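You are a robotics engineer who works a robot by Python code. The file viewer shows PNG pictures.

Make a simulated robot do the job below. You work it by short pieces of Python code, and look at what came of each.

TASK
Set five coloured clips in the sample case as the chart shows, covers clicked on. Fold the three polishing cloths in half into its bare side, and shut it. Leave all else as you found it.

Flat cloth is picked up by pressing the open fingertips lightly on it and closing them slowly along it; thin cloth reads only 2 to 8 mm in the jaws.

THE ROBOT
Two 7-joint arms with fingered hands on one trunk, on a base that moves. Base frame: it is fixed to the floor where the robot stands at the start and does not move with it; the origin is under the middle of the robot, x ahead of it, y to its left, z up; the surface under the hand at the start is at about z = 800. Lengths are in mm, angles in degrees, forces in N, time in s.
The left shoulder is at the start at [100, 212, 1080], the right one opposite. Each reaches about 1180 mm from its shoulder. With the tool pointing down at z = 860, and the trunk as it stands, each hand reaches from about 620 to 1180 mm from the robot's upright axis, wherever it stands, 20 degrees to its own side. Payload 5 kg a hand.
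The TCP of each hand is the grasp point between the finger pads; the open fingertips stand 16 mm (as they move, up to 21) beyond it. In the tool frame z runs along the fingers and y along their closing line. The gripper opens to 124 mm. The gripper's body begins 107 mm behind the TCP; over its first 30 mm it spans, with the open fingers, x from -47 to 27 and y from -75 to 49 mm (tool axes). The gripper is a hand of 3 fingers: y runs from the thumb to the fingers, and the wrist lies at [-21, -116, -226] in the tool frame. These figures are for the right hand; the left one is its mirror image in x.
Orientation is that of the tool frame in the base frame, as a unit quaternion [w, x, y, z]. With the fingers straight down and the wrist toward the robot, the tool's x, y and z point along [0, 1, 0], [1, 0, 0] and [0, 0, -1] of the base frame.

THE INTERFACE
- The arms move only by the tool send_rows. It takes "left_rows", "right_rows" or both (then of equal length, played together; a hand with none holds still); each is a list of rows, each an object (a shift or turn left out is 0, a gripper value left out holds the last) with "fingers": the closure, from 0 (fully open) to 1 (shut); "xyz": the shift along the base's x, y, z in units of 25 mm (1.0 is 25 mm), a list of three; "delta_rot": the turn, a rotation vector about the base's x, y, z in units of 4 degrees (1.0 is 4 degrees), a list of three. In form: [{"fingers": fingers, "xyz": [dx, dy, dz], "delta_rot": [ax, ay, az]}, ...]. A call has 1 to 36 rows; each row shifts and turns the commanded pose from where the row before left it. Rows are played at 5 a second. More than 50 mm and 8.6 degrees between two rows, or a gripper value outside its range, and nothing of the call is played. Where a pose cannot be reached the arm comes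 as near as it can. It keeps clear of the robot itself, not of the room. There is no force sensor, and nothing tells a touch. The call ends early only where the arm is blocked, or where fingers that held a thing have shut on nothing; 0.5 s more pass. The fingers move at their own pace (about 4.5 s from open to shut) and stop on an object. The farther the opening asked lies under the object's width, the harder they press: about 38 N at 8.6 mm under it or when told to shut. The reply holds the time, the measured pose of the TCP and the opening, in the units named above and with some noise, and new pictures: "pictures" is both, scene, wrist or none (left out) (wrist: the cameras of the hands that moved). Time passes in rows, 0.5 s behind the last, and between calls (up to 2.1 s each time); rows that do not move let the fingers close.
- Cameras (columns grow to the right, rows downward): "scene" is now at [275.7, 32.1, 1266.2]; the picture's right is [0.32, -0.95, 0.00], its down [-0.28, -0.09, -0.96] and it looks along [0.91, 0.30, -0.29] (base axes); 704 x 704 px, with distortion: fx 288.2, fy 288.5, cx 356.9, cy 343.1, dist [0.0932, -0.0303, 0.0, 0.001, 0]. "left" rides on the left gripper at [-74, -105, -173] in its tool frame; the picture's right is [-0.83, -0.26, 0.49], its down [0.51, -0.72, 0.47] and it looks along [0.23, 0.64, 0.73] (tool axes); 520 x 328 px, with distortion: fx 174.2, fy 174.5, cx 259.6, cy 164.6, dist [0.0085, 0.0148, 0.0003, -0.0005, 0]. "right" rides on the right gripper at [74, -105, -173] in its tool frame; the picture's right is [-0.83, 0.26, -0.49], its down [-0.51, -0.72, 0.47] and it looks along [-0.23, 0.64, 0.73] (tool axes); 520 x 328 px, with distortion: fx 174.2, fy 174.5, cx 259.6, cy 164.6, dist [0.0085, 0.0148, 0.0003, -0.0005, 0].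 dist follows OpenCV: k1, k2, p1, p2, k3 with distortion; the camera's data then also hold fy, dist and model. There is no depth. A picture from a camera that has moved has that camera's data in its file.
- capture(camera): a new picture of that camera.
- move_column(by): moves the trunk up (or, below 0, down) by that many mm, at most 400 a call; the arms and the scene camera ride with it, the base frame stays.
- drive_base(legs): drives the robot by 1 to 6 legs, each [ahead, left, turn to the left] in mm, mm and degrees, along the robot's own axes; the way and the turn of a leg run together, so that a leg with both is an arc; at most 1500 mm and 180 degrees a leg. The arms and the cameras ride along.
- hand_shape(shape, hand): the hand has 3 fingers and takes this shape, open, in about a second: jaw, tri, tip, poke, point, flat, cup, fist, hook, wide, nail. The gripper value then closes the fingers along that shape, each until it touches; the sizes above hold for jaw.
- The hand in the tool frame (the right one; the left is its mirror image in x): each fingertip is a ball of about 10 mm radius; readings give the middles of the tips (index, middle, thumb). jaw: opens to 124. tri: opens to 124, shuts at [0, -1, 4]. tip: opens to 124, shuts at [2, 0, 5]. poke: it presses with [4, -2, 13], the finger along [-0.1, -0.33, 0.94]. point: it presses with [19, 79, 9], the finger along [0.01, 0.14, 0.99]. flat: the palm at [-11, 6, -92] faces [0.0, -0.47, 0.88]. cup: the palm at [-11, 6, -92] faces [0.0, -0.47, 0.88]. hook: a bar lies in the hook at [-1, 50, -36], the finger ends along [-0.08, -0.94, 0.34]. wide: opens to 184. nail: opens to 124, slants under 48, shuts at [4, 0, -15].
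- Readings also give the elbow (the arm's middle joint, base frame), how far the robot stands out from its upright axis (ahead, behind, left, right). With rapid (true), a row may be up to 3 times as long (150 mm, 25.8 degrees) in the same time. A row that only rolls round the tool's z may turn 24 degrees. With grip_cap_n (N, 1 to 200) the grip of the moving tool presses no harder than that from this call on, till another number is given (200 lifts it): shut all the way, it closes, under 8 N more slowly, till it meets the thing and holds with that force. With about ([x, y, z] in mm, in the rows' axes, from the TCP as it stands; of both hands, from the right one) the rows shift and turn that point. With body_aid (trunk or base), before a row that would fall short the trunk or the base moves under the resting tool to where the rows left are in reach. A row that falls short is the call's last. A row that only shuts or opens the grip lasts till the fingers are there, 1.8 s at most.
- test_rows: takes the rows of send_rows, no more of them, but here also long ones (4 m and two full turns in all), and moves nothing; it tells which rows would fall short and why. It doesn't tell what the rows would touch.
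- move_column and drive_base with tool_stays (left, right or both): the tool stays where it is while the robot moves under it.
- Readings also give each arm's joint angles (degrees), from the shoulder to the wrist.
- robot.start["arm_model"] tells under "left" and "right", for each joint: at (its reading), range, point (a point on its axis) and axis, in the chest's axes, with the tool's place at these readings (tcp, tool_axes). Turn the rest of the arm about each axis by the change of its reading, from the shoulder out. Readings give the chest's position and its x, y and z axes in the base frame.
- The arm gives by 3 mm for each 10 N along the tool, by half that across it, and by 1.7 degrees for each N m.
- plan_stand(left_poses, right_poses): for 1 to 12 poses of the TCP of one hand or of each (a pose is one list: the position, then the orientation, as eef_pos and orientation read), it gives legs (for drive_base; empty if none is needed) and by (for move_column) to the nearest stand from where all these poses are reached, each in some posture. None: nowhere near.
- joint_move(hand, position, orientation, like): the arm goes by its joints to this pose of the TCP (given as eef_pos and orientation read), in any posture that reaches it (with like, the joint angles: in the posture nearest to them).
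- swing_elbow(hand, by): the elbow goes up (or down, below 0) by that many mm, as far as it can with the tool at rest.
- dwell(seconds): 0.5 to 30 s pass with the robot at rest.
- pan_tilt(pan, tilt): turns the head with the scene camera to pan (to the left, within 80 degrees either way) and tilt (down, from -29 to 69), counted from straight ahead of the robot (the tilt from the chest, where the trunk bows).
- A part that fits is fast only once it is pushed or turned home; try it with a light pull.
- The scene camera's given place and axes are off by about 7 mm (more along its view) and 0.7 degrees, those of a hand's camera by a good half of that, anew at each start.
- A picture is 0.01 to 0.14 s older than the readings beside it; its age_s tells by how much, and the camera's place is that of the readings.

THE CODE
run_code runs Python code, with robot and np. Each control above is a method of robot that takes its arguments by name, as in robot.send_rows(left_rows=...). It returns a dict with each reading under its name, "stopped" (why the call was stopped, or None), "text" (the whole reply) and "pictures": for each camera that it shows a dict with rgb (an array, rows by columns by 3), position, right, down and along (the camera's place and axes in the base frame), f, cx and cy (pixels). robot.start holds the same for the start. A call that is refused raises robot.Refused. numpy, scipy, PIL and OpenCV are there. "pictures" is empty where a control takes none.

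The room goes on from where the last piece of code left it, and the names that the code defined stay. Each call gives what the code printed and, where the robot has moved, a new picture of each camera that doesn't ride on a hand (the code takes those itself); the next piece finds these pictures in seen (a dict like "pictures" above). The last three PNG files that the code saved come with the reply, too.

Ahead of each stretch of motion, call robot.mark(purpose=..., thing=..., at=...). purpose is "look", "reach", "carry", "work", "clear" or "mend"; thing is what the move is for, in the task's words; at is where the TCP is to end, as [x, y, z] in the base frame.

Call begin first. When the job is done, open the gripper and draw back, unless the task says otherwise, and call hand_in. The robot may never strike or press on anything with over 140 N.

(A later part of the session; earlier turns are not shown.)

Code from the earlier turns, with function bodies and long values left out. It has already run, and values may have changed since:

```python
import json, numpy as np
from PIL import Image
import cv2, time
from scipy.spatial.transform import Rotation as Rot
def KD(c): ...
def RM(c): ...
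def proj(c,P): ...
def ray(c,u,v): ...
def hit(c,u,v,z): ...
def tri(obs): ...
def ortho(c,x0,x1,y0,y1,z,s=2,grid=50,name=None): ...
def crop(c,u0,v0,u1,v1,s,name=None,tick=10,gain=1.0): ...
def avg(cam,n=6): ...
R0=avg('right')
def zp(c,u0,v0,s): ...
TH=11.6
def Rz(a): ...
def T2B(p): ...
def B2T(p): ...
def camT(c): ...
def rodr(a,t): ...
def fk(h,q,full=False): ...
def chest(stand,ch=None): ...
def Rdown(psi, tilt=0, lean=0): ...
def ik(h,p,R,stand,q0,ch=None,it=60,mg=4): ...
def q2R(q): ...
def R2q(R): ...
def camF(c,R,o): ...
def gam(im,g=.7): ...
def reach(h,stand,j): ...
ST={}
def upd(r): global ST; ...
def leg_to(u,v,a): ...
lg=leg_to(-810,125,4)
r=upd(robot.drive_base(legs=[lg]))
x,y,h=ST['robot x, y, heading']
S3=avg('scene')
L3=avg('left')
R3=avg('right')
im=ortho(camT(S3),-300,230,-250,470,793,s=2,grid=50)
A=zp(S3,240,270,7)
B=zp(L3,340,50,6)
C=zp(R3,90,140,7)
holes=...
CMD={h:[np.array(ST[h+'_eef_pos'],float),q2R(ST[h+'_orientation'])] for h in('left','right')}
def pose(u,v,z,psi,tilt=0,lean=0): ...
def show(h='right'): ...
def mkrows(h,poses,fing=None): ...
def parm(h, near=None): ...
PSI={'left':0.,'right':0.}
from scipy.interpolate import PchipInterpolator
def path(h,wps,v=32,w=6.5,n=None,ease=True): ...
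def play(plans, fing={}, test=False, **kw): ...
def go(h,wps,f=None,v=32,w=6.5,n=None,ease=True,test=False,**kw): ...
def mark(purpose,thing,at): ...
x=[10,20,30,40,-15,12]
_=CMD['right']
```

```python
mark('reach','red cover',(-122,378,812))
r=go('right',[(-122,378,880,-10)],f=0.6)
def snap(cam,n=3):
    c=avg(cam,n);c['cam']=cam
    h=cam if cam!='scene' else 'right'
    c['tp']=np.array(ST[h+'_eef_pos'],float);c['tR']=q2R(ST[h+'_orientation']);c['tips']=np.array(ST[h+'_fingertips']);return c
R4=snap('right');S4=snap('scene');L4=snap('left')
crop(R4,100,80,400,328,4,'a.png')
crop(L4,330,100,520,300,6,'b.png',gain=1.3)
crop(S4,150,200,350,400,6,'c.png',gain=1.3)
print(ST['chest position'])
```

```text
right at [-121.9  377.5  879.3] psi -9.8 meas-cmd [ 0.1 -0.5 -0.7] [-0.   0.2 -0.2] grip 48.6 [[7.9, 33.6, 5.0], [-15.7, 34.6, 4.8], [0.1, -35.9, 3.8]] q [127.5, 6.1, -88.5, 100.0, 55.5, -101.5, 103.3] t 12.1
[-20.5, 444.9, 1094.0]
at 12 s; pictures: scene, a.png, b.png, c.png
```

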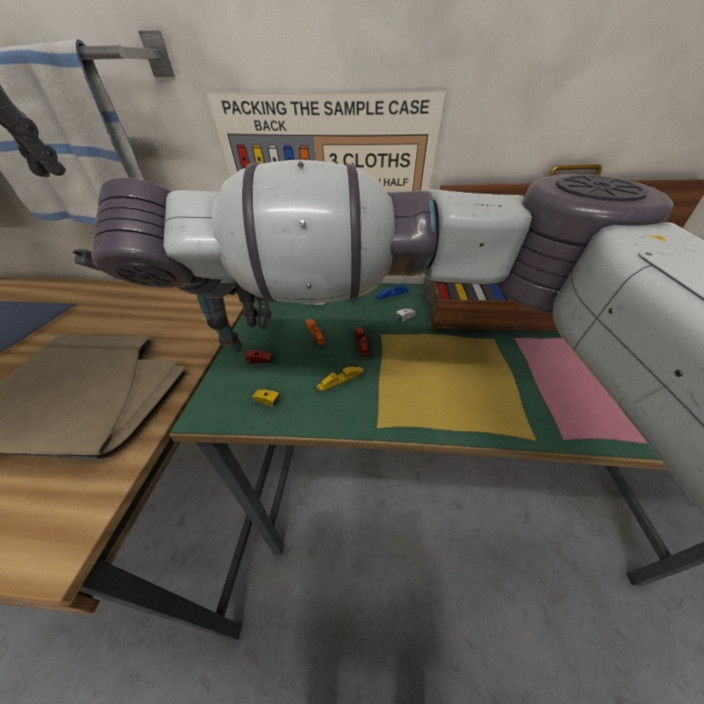

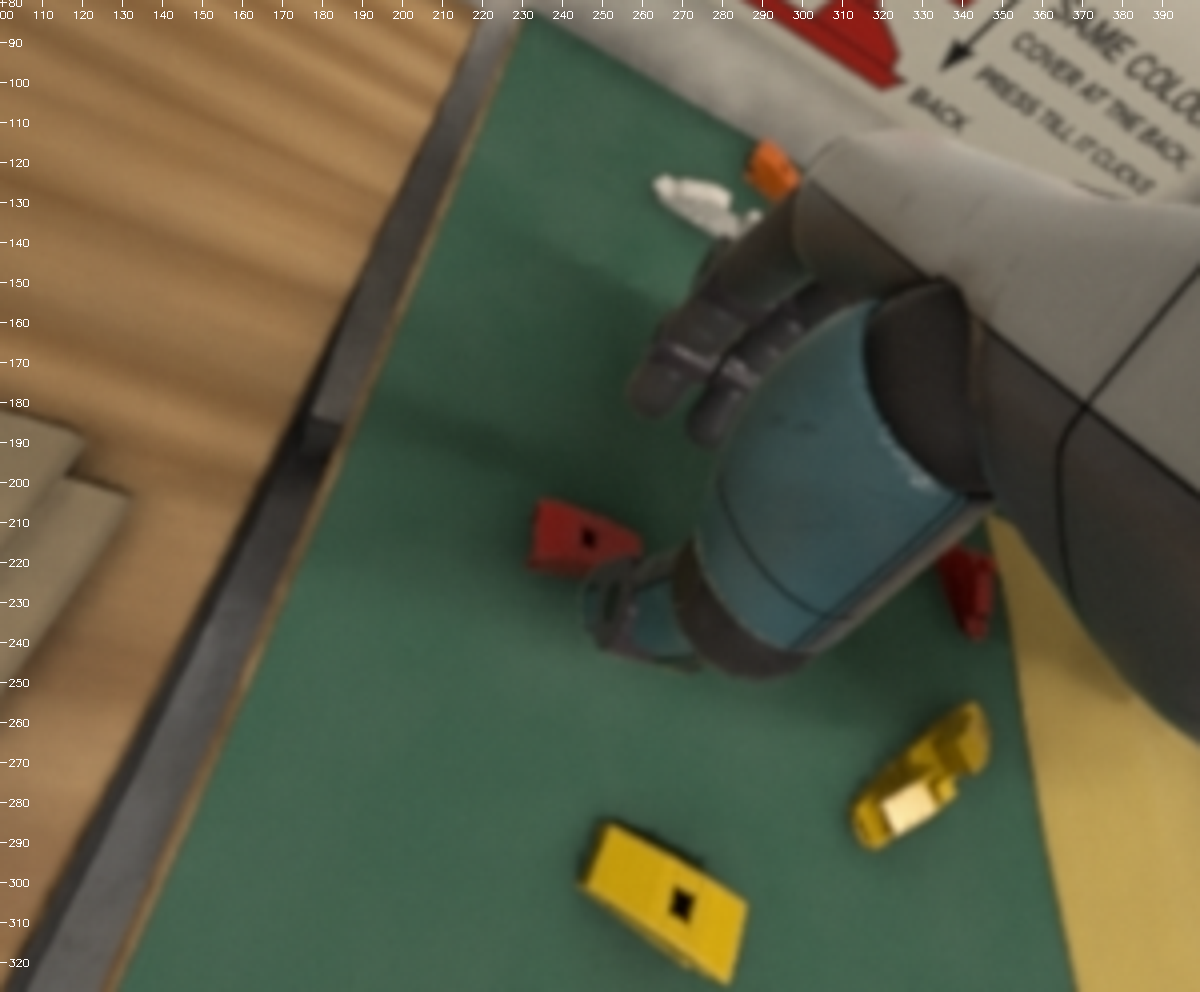

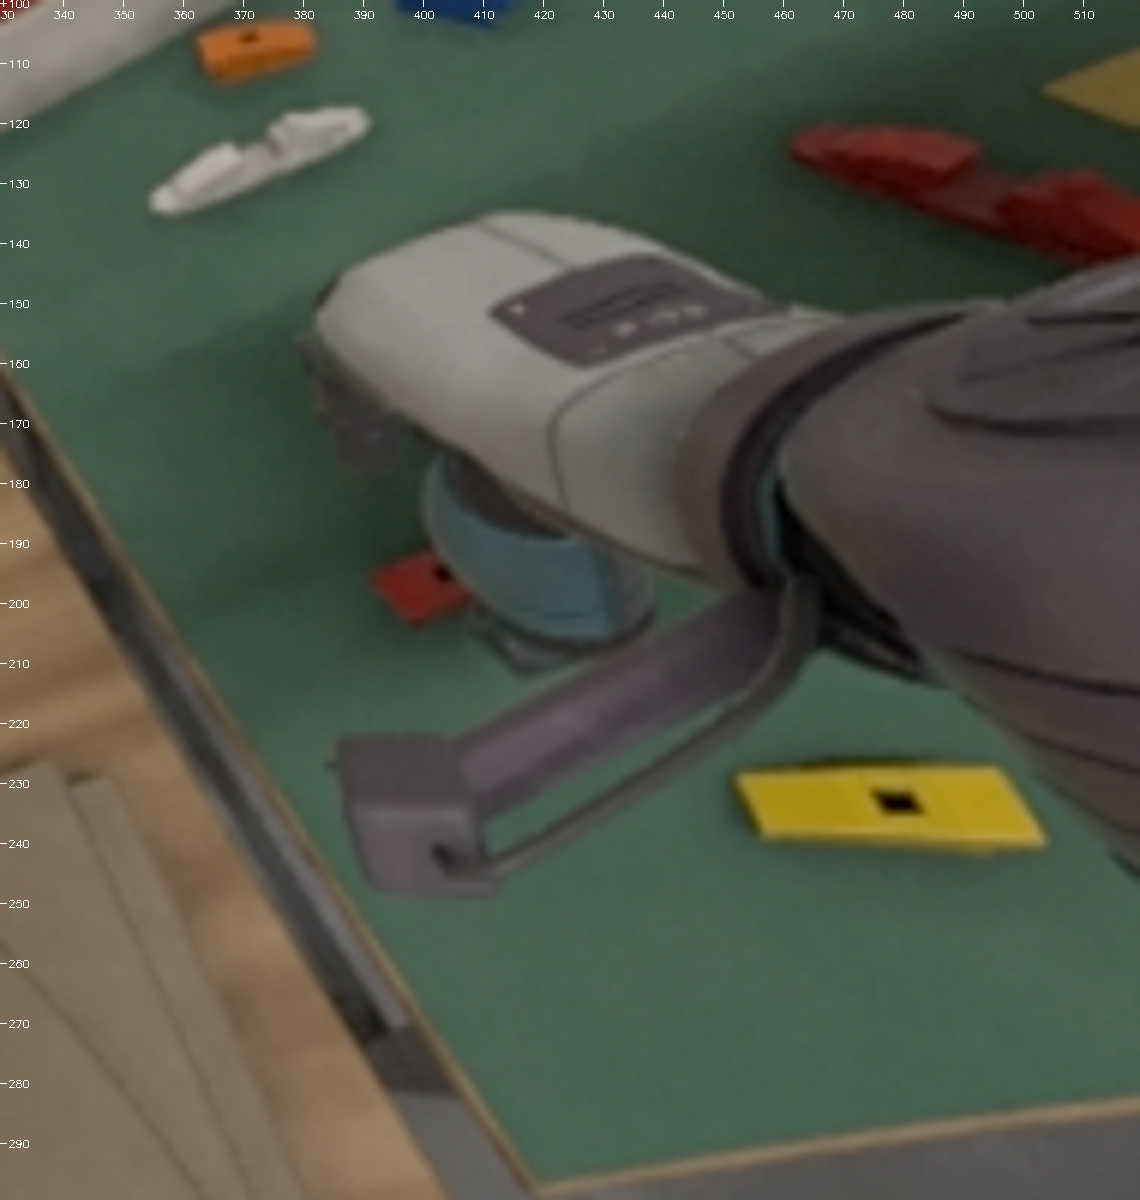

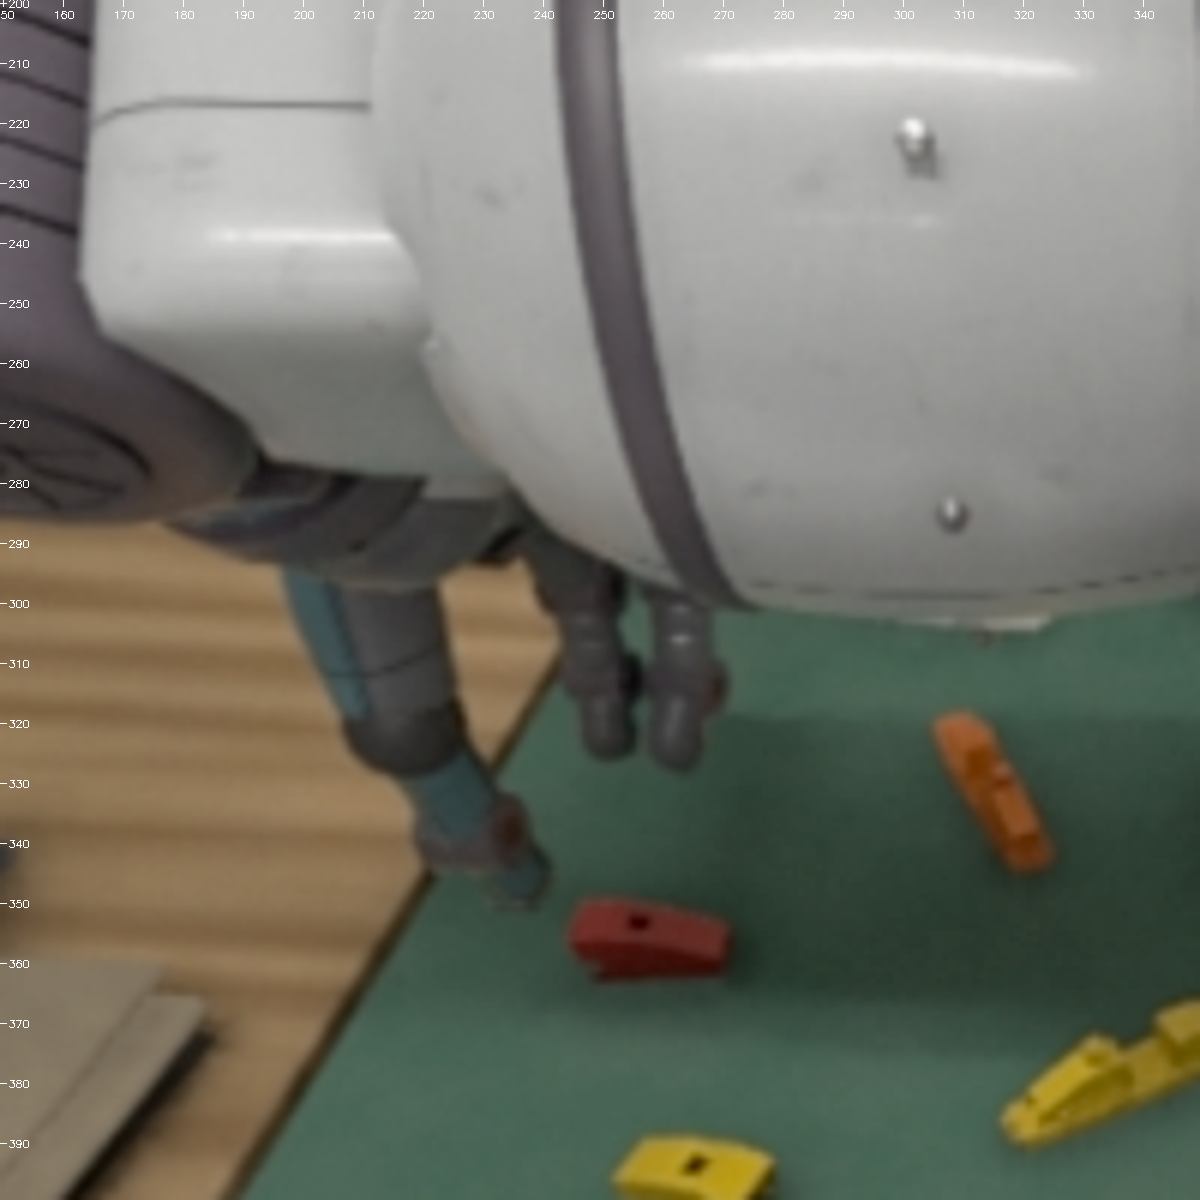

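```python
def ovl(c,u0,v0,u1,v1,s,lines=(),balls=(),name=None,gain=1.3,tick=10):
    im=crop(c,u0,v0,u1,v1,s,gain=gain,tick=tick)
    f=lambda uv:((uv-[u0,v0]+.5)*s)
    for L in lines:
        uv=f(proj(c,L));cv2.polylines(im,[(uv*16).astype(np.int32)],False,(0,255,255),1,cv2.LINE_AA,4)
    for p,rad in balls:
        d=np.array(p)-c['position'];D=np.linalg.norm(d);d/=D;a=np.cross(d,[0,0,1]);a/=np.linalg.norm(a);b=np.cross(d,a)
        t=np.linspace(0,2*np.pi,40)[:,None];uv=f(proj(c,p+rad*(a*np.cos(t)+b*np.sin(t))));cv2.polylines(im,[(uv*16).astype(np.int32)],True,(255,255,0),1,cv2.LINE_AA,4)
    if name: Image.fromarray(im).save(name)
    return im
def tipballs(c,rad=10): return [(c['tp']+c['tR']@t,rad) for t in c['tips']]
ovl(R4,215,150,305,250,12,balls=tipballs(R4),name='a.png',gain=1.6)
ovl(S4,205,285,285,370,12,balls=tipballs(S4),name='b.png',gain=1.6)
st=robot.start
for c in(R0,):c['tp']=np.array(st['right_eef_pos']);c['tR']=q2R(st['right_orientation']);c['tips']=np.array(st['right_fingertips'])
ovl(R0,220,130,310,290,8,balls=tipballs(R0),name='c.png',gain=1.3)
```

```text
at 12 s; pictures: a.png, b.png, c.png
```

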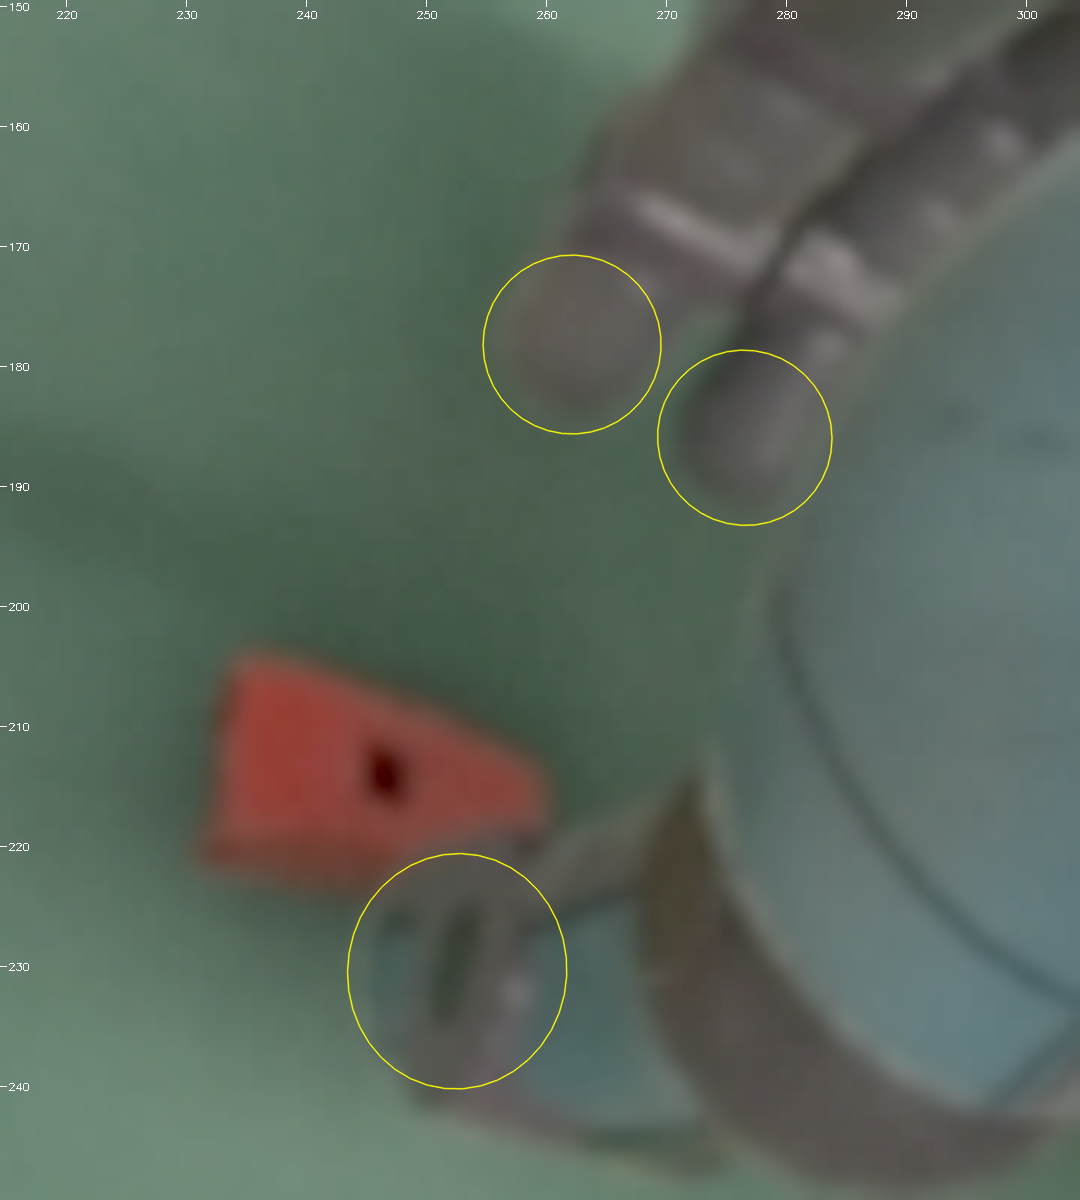

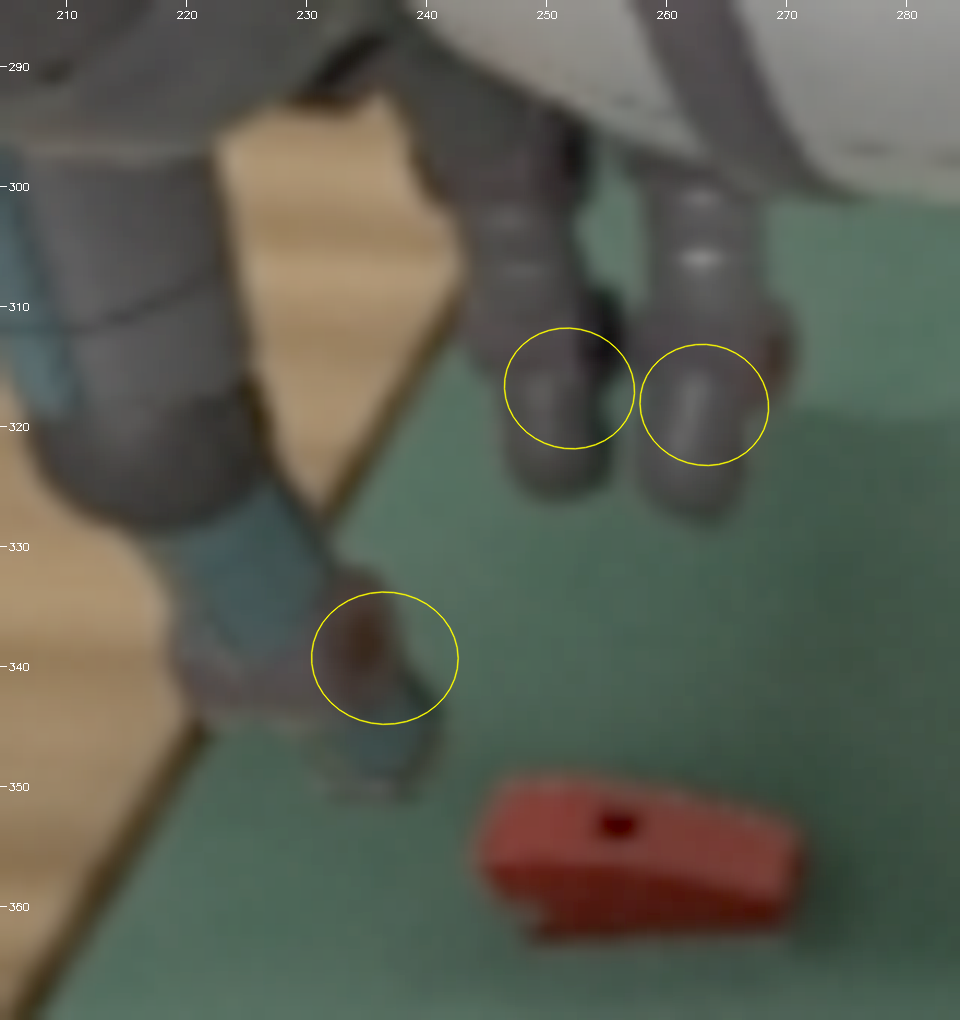

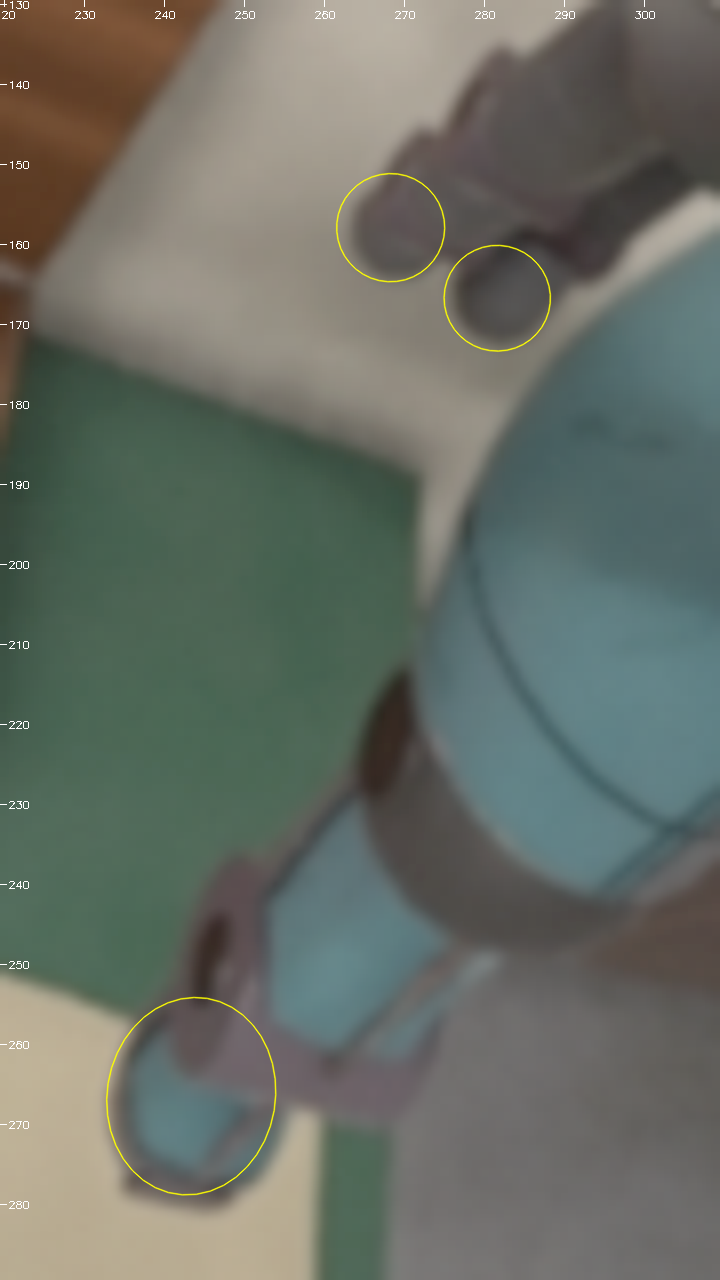

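```python
F=np.array([[0,0,-1],[0,1,0],[1,0,0.]])
a=ortho(camF(camT(S3),F,np.array([207,0,0])),850,985,210,440,0,s=6,grid=10)
b=ortho(camF(camT(L3),F,np.array([207,0,0])),850,985,210,440,0,s=6,grid=10)
Image.fromarray(gam(np.vstack([a,b]))).save('a.png')
ortho(camT(R4),-260,-190,280,370,810,s=12,grid=10,name='b.png')
ortho(camT(L3),-260,-190,280,370,810,s=12,grid=10,name='c.png')
```

```text
at 12 s; pictures: a.png, b.png, c.png
```

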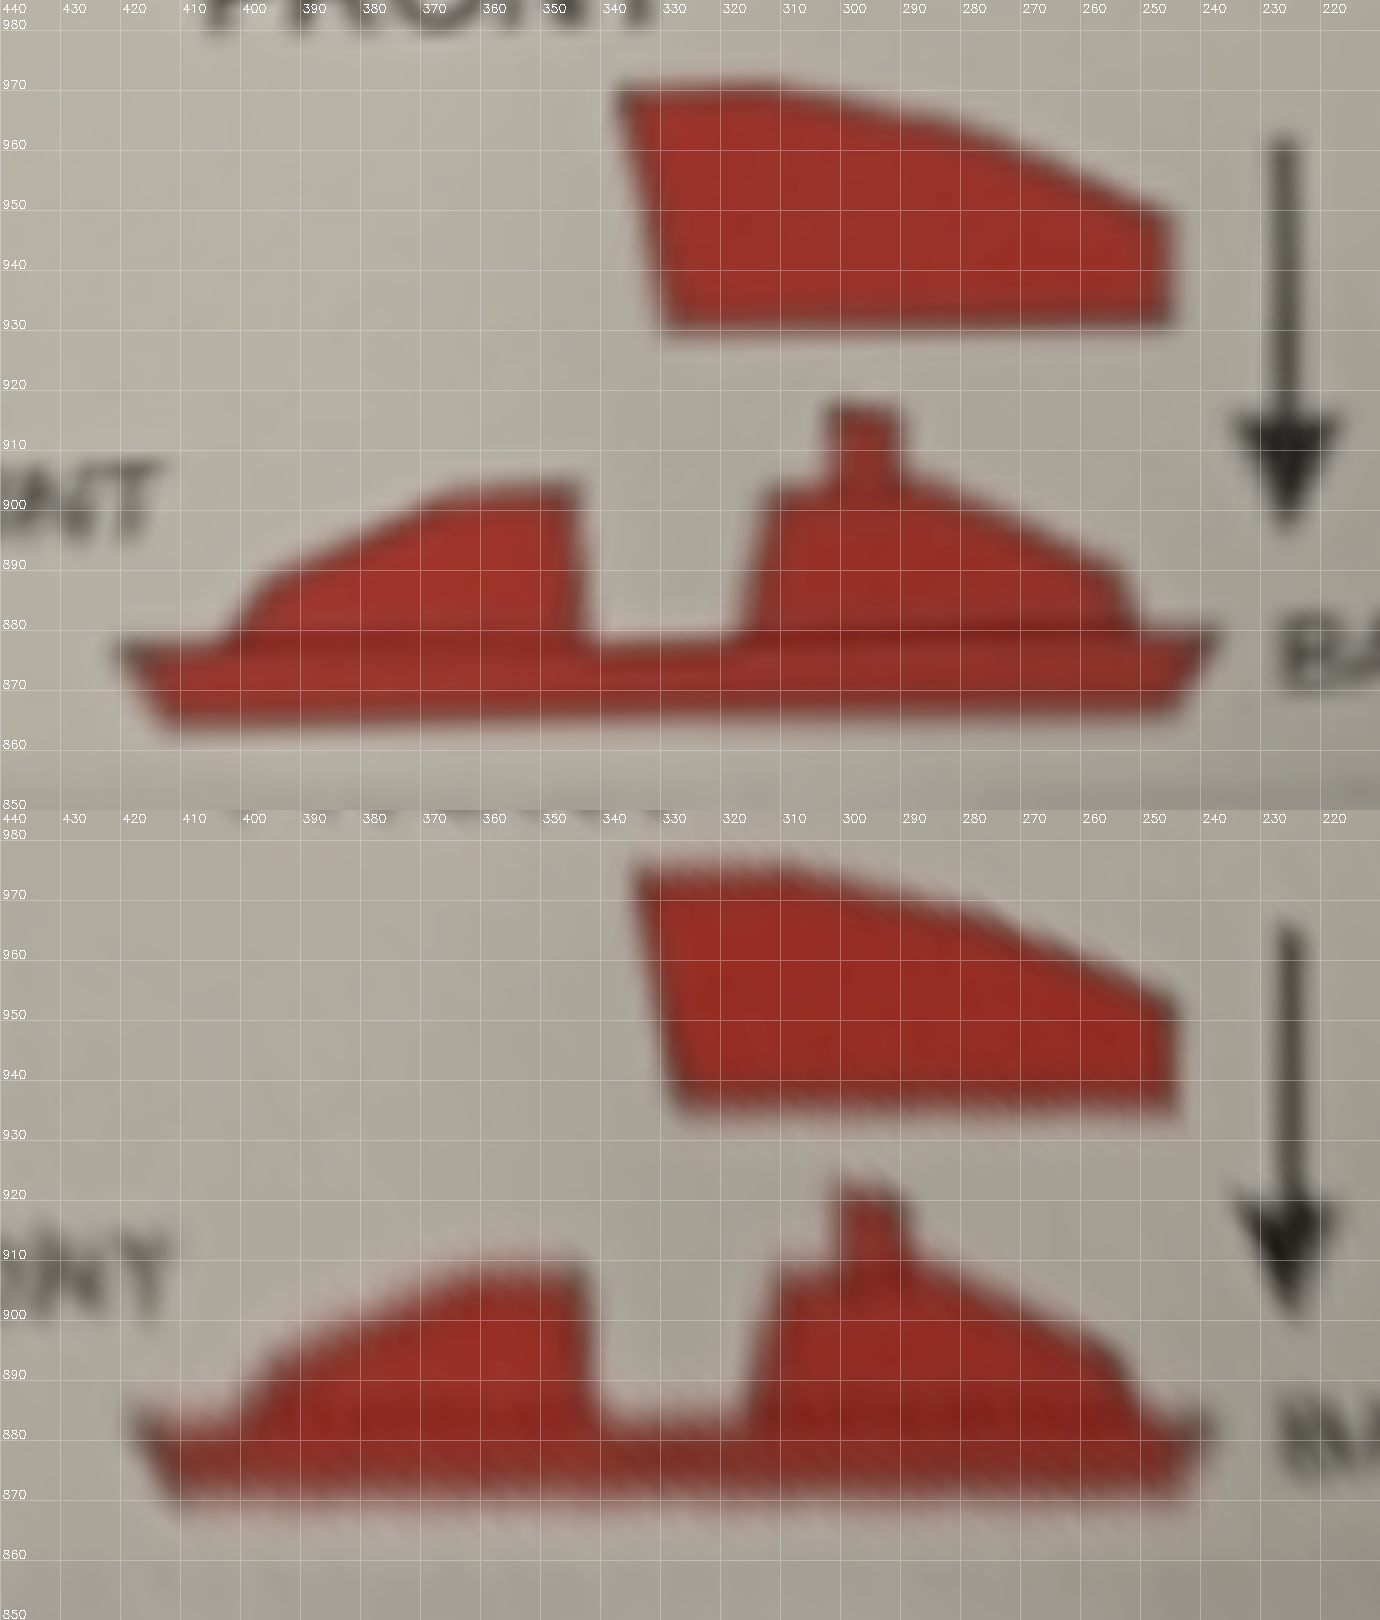

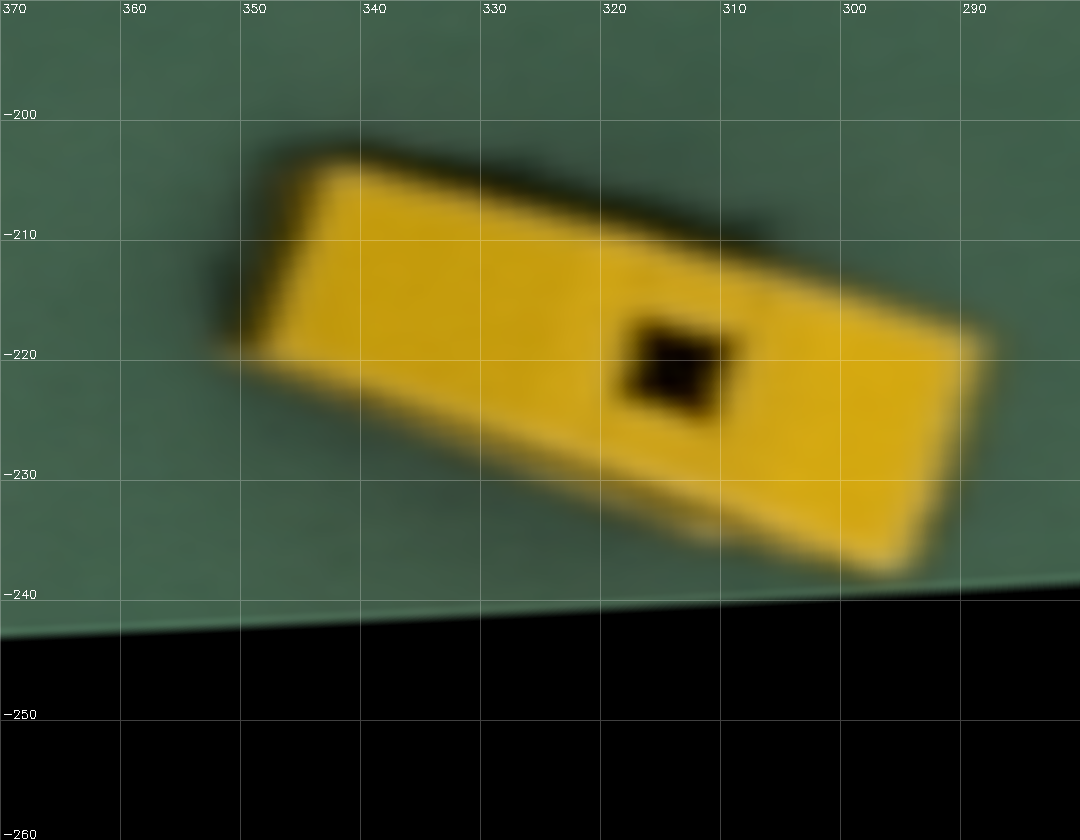

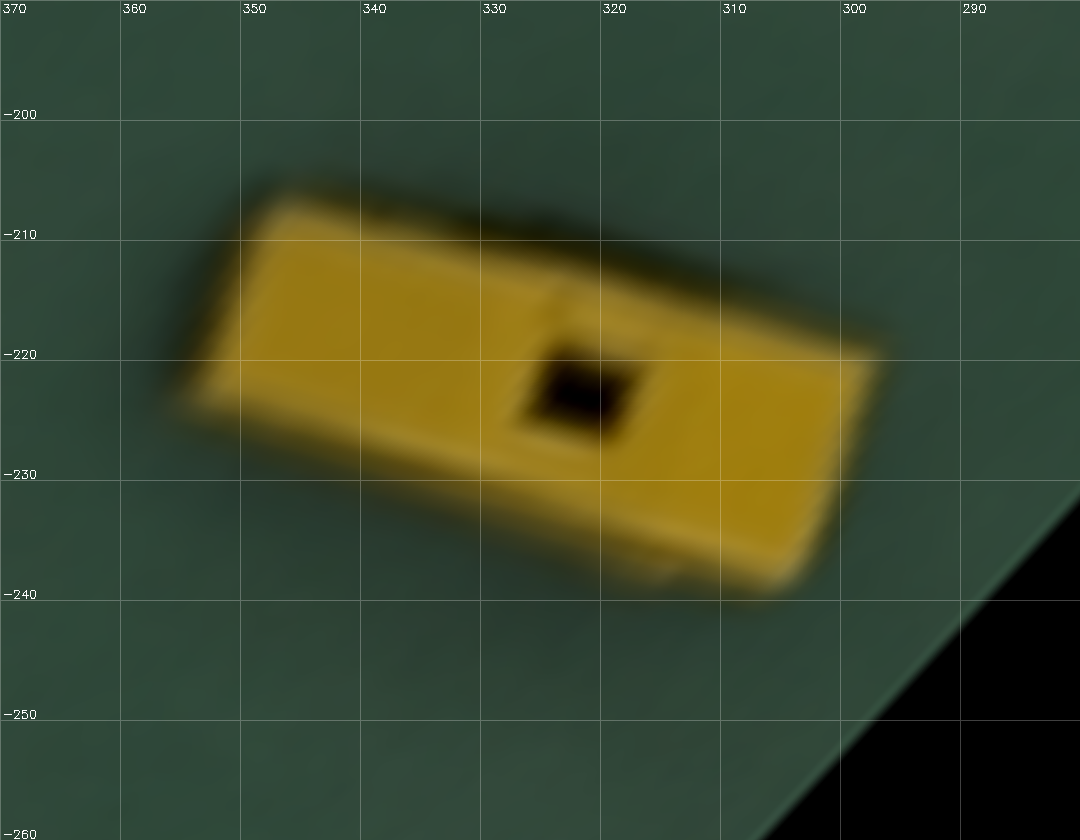

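```python
from scipy.ndimage import gaussian_filter, binary_dilation
SH=dict(sx=.53,sz=.5,wb=17.,wh=12.,wc=20.,wt=2.,hole=7.,ch=4.,post=6.,csx=.56,csz=.47)
def prism(prof,y0,y1,extra=()):
    # convex profile in (x,z) -> list of planes n.p<=d
    pr=np.array(prof,float);c=pr.mean(0);pl=[]
    for a,b in zip(pr,np.roll(pr,-1,0)):
        n=np.array([b[1]-a[1],a[0]-b[0]]);n/=np.linalg.norm(n)
        if n@(c-a)>0:n=-n
        pl.append([n[0],0,n[1],n@a])
    pl+=[[0,1,0,y1],[0,-1,0,-y0]]+list(extra)
    return np.array(pl),np.array([[x,y,z] for x,z in pr for y in(y0,y1)])
def clip_parts(S=None):
    S=S or SH;f=lambda L:[((x-32.5)*S['sx'],z*S['sz']) for x,z in L]   # origin under the post
    base=f([(-91,12.5),(-83,0),(83,0),(91,12.5)]);w=S['wb']/2;q=.7071
    ex=[[sx*q,sy*q,0,(sx*x+w-S['ch'])*q] for sx,x in((-1,base[0][0]),(1,base[3][0])) for sy in(1,-1)]
    h=S['wh']/2;p=S['post']/2
    return [prism(base,-w,w,ex),prism(f([(-73,12),(-66,23),(-35,38),(-15,38.5),(-13,12)]),-h,h),
            prism(f([(12.5,12),(17.5,37.5),(40,39),(74.5,24),(78.5,12)]),-h,h),prism([(-p,36*S['sz']),(-p,51*S['sz']),(p,51*S['sz']),(p,36*S['sz'])],-p,p)]
def cover_parts(S=None):
    S=S or SH;f=lambda L:[(x*S['csx'],z*S['csz']) for x,z in L]   # origin under the hole
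    top=f([(-40,40),(-14,40.5),(18,33),(51.5,18.5)]);prof=f([(-32.5,0)])+top+f([(51.5,0)]);w=S['wc']/2;t=S['wt']
    P_=[prism(prof,w-t,w),prism(prof,-w,-w+t)]
    for a,b in zip(top,top[1:]): P_.append(prism([a,b,(b[0],b[1]-t),(a[0],a[1]-t)],-w+t,w-t))
    return P_
def cast(parts,o,d,hole=None):
    tb=np.full(len(d),np.inf);lab=np.zeros(len(d),int);k=1
    for ip,(pl,_) in enumerate(parts):
        den=d@pl[:,:3].T;num=pl[:,3]-pl[:,:3]@o
        den=np.where(np.abs(den)<1e-9,1e-9,den);t=num/den
        tin=np.where(den<0,t,-np.inf);j=tin.argmax(1);t0=tin.max(1);t1=np.where(den>0,t,np.inf).min(1)
        m=(t0<t1)&(t0<tb);tb[m]=t0[m];lab[m]=k+j[m];k+=len(pl)
    if hole:
        P_=o+d*np.where(np.isfinite(tb),tb,0)[:,None]
        top=(lab>0)&(np.abs(P_[:,1])<SH['wc']/2-1e-3)&(P_[:,2]>3)
        # roof: merge by segment; hole as decal
        n0=len(parts[0][0]);isroof=np.zeros(len(d),bool)
        for s in range(3):
            m=(lab==1+1+s)|(lab==1+n0+1+s)|(lab==1+2*n0+6*s);lab[m]=2+s;isroof|=m
        lab[isroof&(np.abs(P_[:,0])<hole/2)&(np.abs(P_[:,1])<hole/2)]=k
    return lab,k+1,tb
COL={'red':(150,35,30),'yellow':(190,160,25),'white':(190,185,175),'blue':(35,65,140),'orange':(205,100,30)}
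class Patch:
    def __init__(s,c,kind,R,p,pad=5,excl=(),sig=.9,ss=4,balls=(),bg=2):
        s.c=c;s.kind=kind;s.sig=sig;s.ss=ss
        V=np.vstack([v for _,v in s.parts()])@R.T+p;uv=proj(c,V);H,W=c['rgb'].shape[:2]
        s.u0,s.v0=np.maximum(0,np.floor(uv.min(0)-pad)).astype(int);s.u1,s.v1=np.minimum([W,H],np.ceil(uv.max(0)+pad+1)).astype(int)
        h,w=s.v1-s.v0,s.u1-s.u0;s.h,s.w=h,w
        U,Vv=np.meshgrid(s.u0-.5+(np.arange(w*ss)+.5)/ss,s.v0-.5+(np.arange(h*ss)+.5)/ss)
        rs=np.random.RandomState(0);U=U+rs.uniform(-.5,.5,U.shape)/ss;Vv=Vv+rs.uniform(-.5,.5,U.shape)/ss
        K,D=KD(c);xy=cv2.undistortPointsIter(np.stack([U.ravel(),Vv.ravel()],1)[:,None],K,D,None,None,(3,20,1e-9))[:,0]
        s.dc=np.c_[xy,np.ones(len(xy))]
        s.img=c['rgb'][s.v0:s.v1,s.u0:s.u1].astype(float)
        m=np.zeros((h,w),np.uint8);cv2.fillConvexPoly(m,cv2.convexHull((uv-[s.u0,s.v0]).round().astype(np.int32)),1)
        m=binary_dilation(m,iterations=pad).astype(np.uint8)
        for poly in excl: cv2.fillPoly(m,[(np.array(poly)-[s.u0,s.v0]).round().astype(np.int32)],0)
        s.m=m>0;yy,xx=np.mgrid[:h,:w];xx=(xx-w/2)/w;yy=(yy-h/2)/h
        s.B=[xx*0+1,xx,yy]+([xx*xx,xx*yy,yy*yy] if bg>1 else []);s.wt=np.ones(s.m.sum())
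    def parts(s,S=None): return clip_parts(S) if s.kind=='clip' else cover_parts(S)
    def model(s,R,p,S=None,cam=None,sig=None):
        c=cam or s.c;o=R.T@(np.array(c['position'])-p);d=s.dc@RM(c)@R
        lab,n,_=cast(s.parts(S),o,d,(S or SH)['hole'] if s.kind=='cover' else None)
        pix=(np.arange(s.h*s.ss)//s.ss)[:,None]*s.w+(np.arange(s.w*s.ss)//s.ss)[None]
        M=np.bincount(lab*s.h*s.w+pix.ravel(),minlength=n*s.h*s.w).reshape(n,s.h,s.w)/s.ss**2
        use=[k for k in range(1,n) if M[k].sum()>0];sg=sig or s.sig
        fg=gaussian_filter(1-M[0],sg,mode='nearest');sh=gaussian_filter(1-M[0],3.,mode='nearest')
        cols=[fg]+[(1-fg)*b for b in s.B]+[(1-fg)*sh]+[gaussian_filter(M[k],sg,mode='nearest') for k in use]
        A=np.stack([x.ravel() for x in cols],1);mm=s.m.ravel();Aw=A[mm]*s.wt[:,None];y=s.img.reshape(-1,3)[mm]
        lam=np.r_[1e-6,[1e-6]*3,[1e-2]*(len(s.B)-3),.05,[.03]*len(use)]
        x=np.linalg.solve(Aw.T@Aw+np.diag(lam),Aw.T@(y*s.wt[:,None]));s.pred=(A@x).reshape(s.h,s.w,3);s.raw=A[mm]@x-y
        return (s.raw*s.wt[:,None]).ravel()
    def reweight(s,k=8): s.wt=1/np.sqrt(1+(np.linalg.norm(s.raw,axis=1)/k/1.7)**2)
    def view(s,z=8):
        im=s.img.copy();im[~s.m]*=.6;pr=np.where(s.m[...,None],s.pred,im);df=np.where(s.m[...,None],128+3*(s.img-s.pred),128)
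        return np.array(Image.fromarray(np.hstack([gam(im),gam(np.clip(pr,0,255)),np.clip(df,0,255).astype(np.uint8)])).resize((3*s.w*z,s.h*z),Image.BICUBIC))
def stack(ims,name,wmax=1500):
    ims=[np.array(Image.fromarray(i).resize((wmax,int(i.shape[0]*wmax/i.shape[1])),Image.BICUBIC)) if i.shape[1]>wmax else i for i in ims]
    W=max(i.shape[1] for i in ims);Image.fromarray(np.vstack([np.pad(i,((0,4),(0,W-i.shape[1]),(0,0))) for i in ims])).save(name)
def gn(fun,x0,step,it=12,rew=None,verbose=False):
    x=np.array(x0,float);step=np.array(step,float);lam=1e-3
    for k in range(it):
        r=fun(x)
        if rew and k>1: rew();r=fun(x)
        J=np.stack([(fun(x+np.eye(len(x))[i]*step[i])-fun(x-np.eye(len(x))[i]*step[i]))/2 for i in range(len(x))],1)
        Hs=J.T@J;g=J.T@r;best=(r@r,0*x)
        dx=-np.linalg.solve(Hs+lam*np.diag(np.diag(Hs))+1e-9*np.eye(len(x)),g)
        for a in(.5,1,2,4):
            rr=fun(x+a*dx*step)
            if rr@rr<best[0]:best=(rr@rr,a*dx*step)
        x=x+best[1]
        if np.abs(best[1]/step).max()<.05 and k>3:break
    r=fun(x);sd=np.sqrt(np.diag(np.linalg.inv(Hs+1e-9*np.eye(len(x))))*(r@r)/len(r)*9)*step
    return x,np.sqrt(r@r/len(r)),sd
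def fit_flat(c,kind,x0,z,excl=(),sig=.9,freez=False,it=12,pad=5):
    # c in case axes; x0=(u,v,heading of the back)
    x=list(x0)+[z]
    for rep in range(2):
        pt=Patch(c,kind,Rz(x[2]),np.array([x[0],x[1],x[3]]),excl=excl,sig=sig,pad=pad+2*(rep==0))
        if freez and rep:
            d=np.array([x[0],x[1],x[3]])-c['position'];d/=d[2];z0=x[3]
            y,e,sd=gn(lambda y:pt.model(Rz(y[2]),np.array([y[0],y[1],z0])+d*y[3]),x[:3]+[0],[.3,.3,.8,3],it,pt.reweight);x=[y[0]+d[0]*y[3],y[1]+d[1]*y[3],y[2],z0+y[3]]
        else:
            y,e,sd=gn(lambda y:pt.model(Rz(y[2]),np.array([y[0],y[1],x[3]])),x[:3],[.3,.3,.8],it,pt.reweight);x=list(y)+[x[3]]
    return np.array(x),e,sd,pt
t0=time.time();ims=[]
for c,kind,x0 in[(R4,'cover',(-221,314,75)),(S3,'cover',(-224,323,75)),(S3,'clip',(-182,213,124)),(R3,'clip',(-76,157,-166)),(L3,'clip',(-50,264,-152))]:
    x,e,sd,pt=fit_flat(camT(c),kind,x0,792.5);print(kind,x.round(1),round(e,2),sd.round(2));ims.append(pt.view(7))
stack(ims,'a.png');print(time.time()-t0)
```

```text
cover [-220.8  313.5   69.6  792.5] 4.28 [0.03 0.05 0.13]
cover [-226.1  323.6   72.3  792.5] 4.11 [0.07 0.09 0.3 ]
clip [-179.3  210.3  124.5  792.5] 3.64 [0.08 0.07 0.13]
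clip [ -72.   151.2 -167.1  792.5] 3.49 [0.09 0.06 0.11]
clip [ -41.   260.5 -150.6  792.5] 3.1 [0.1  0.08 0.14]
18.589146375656128
at 12 s; pictures: a.png
```

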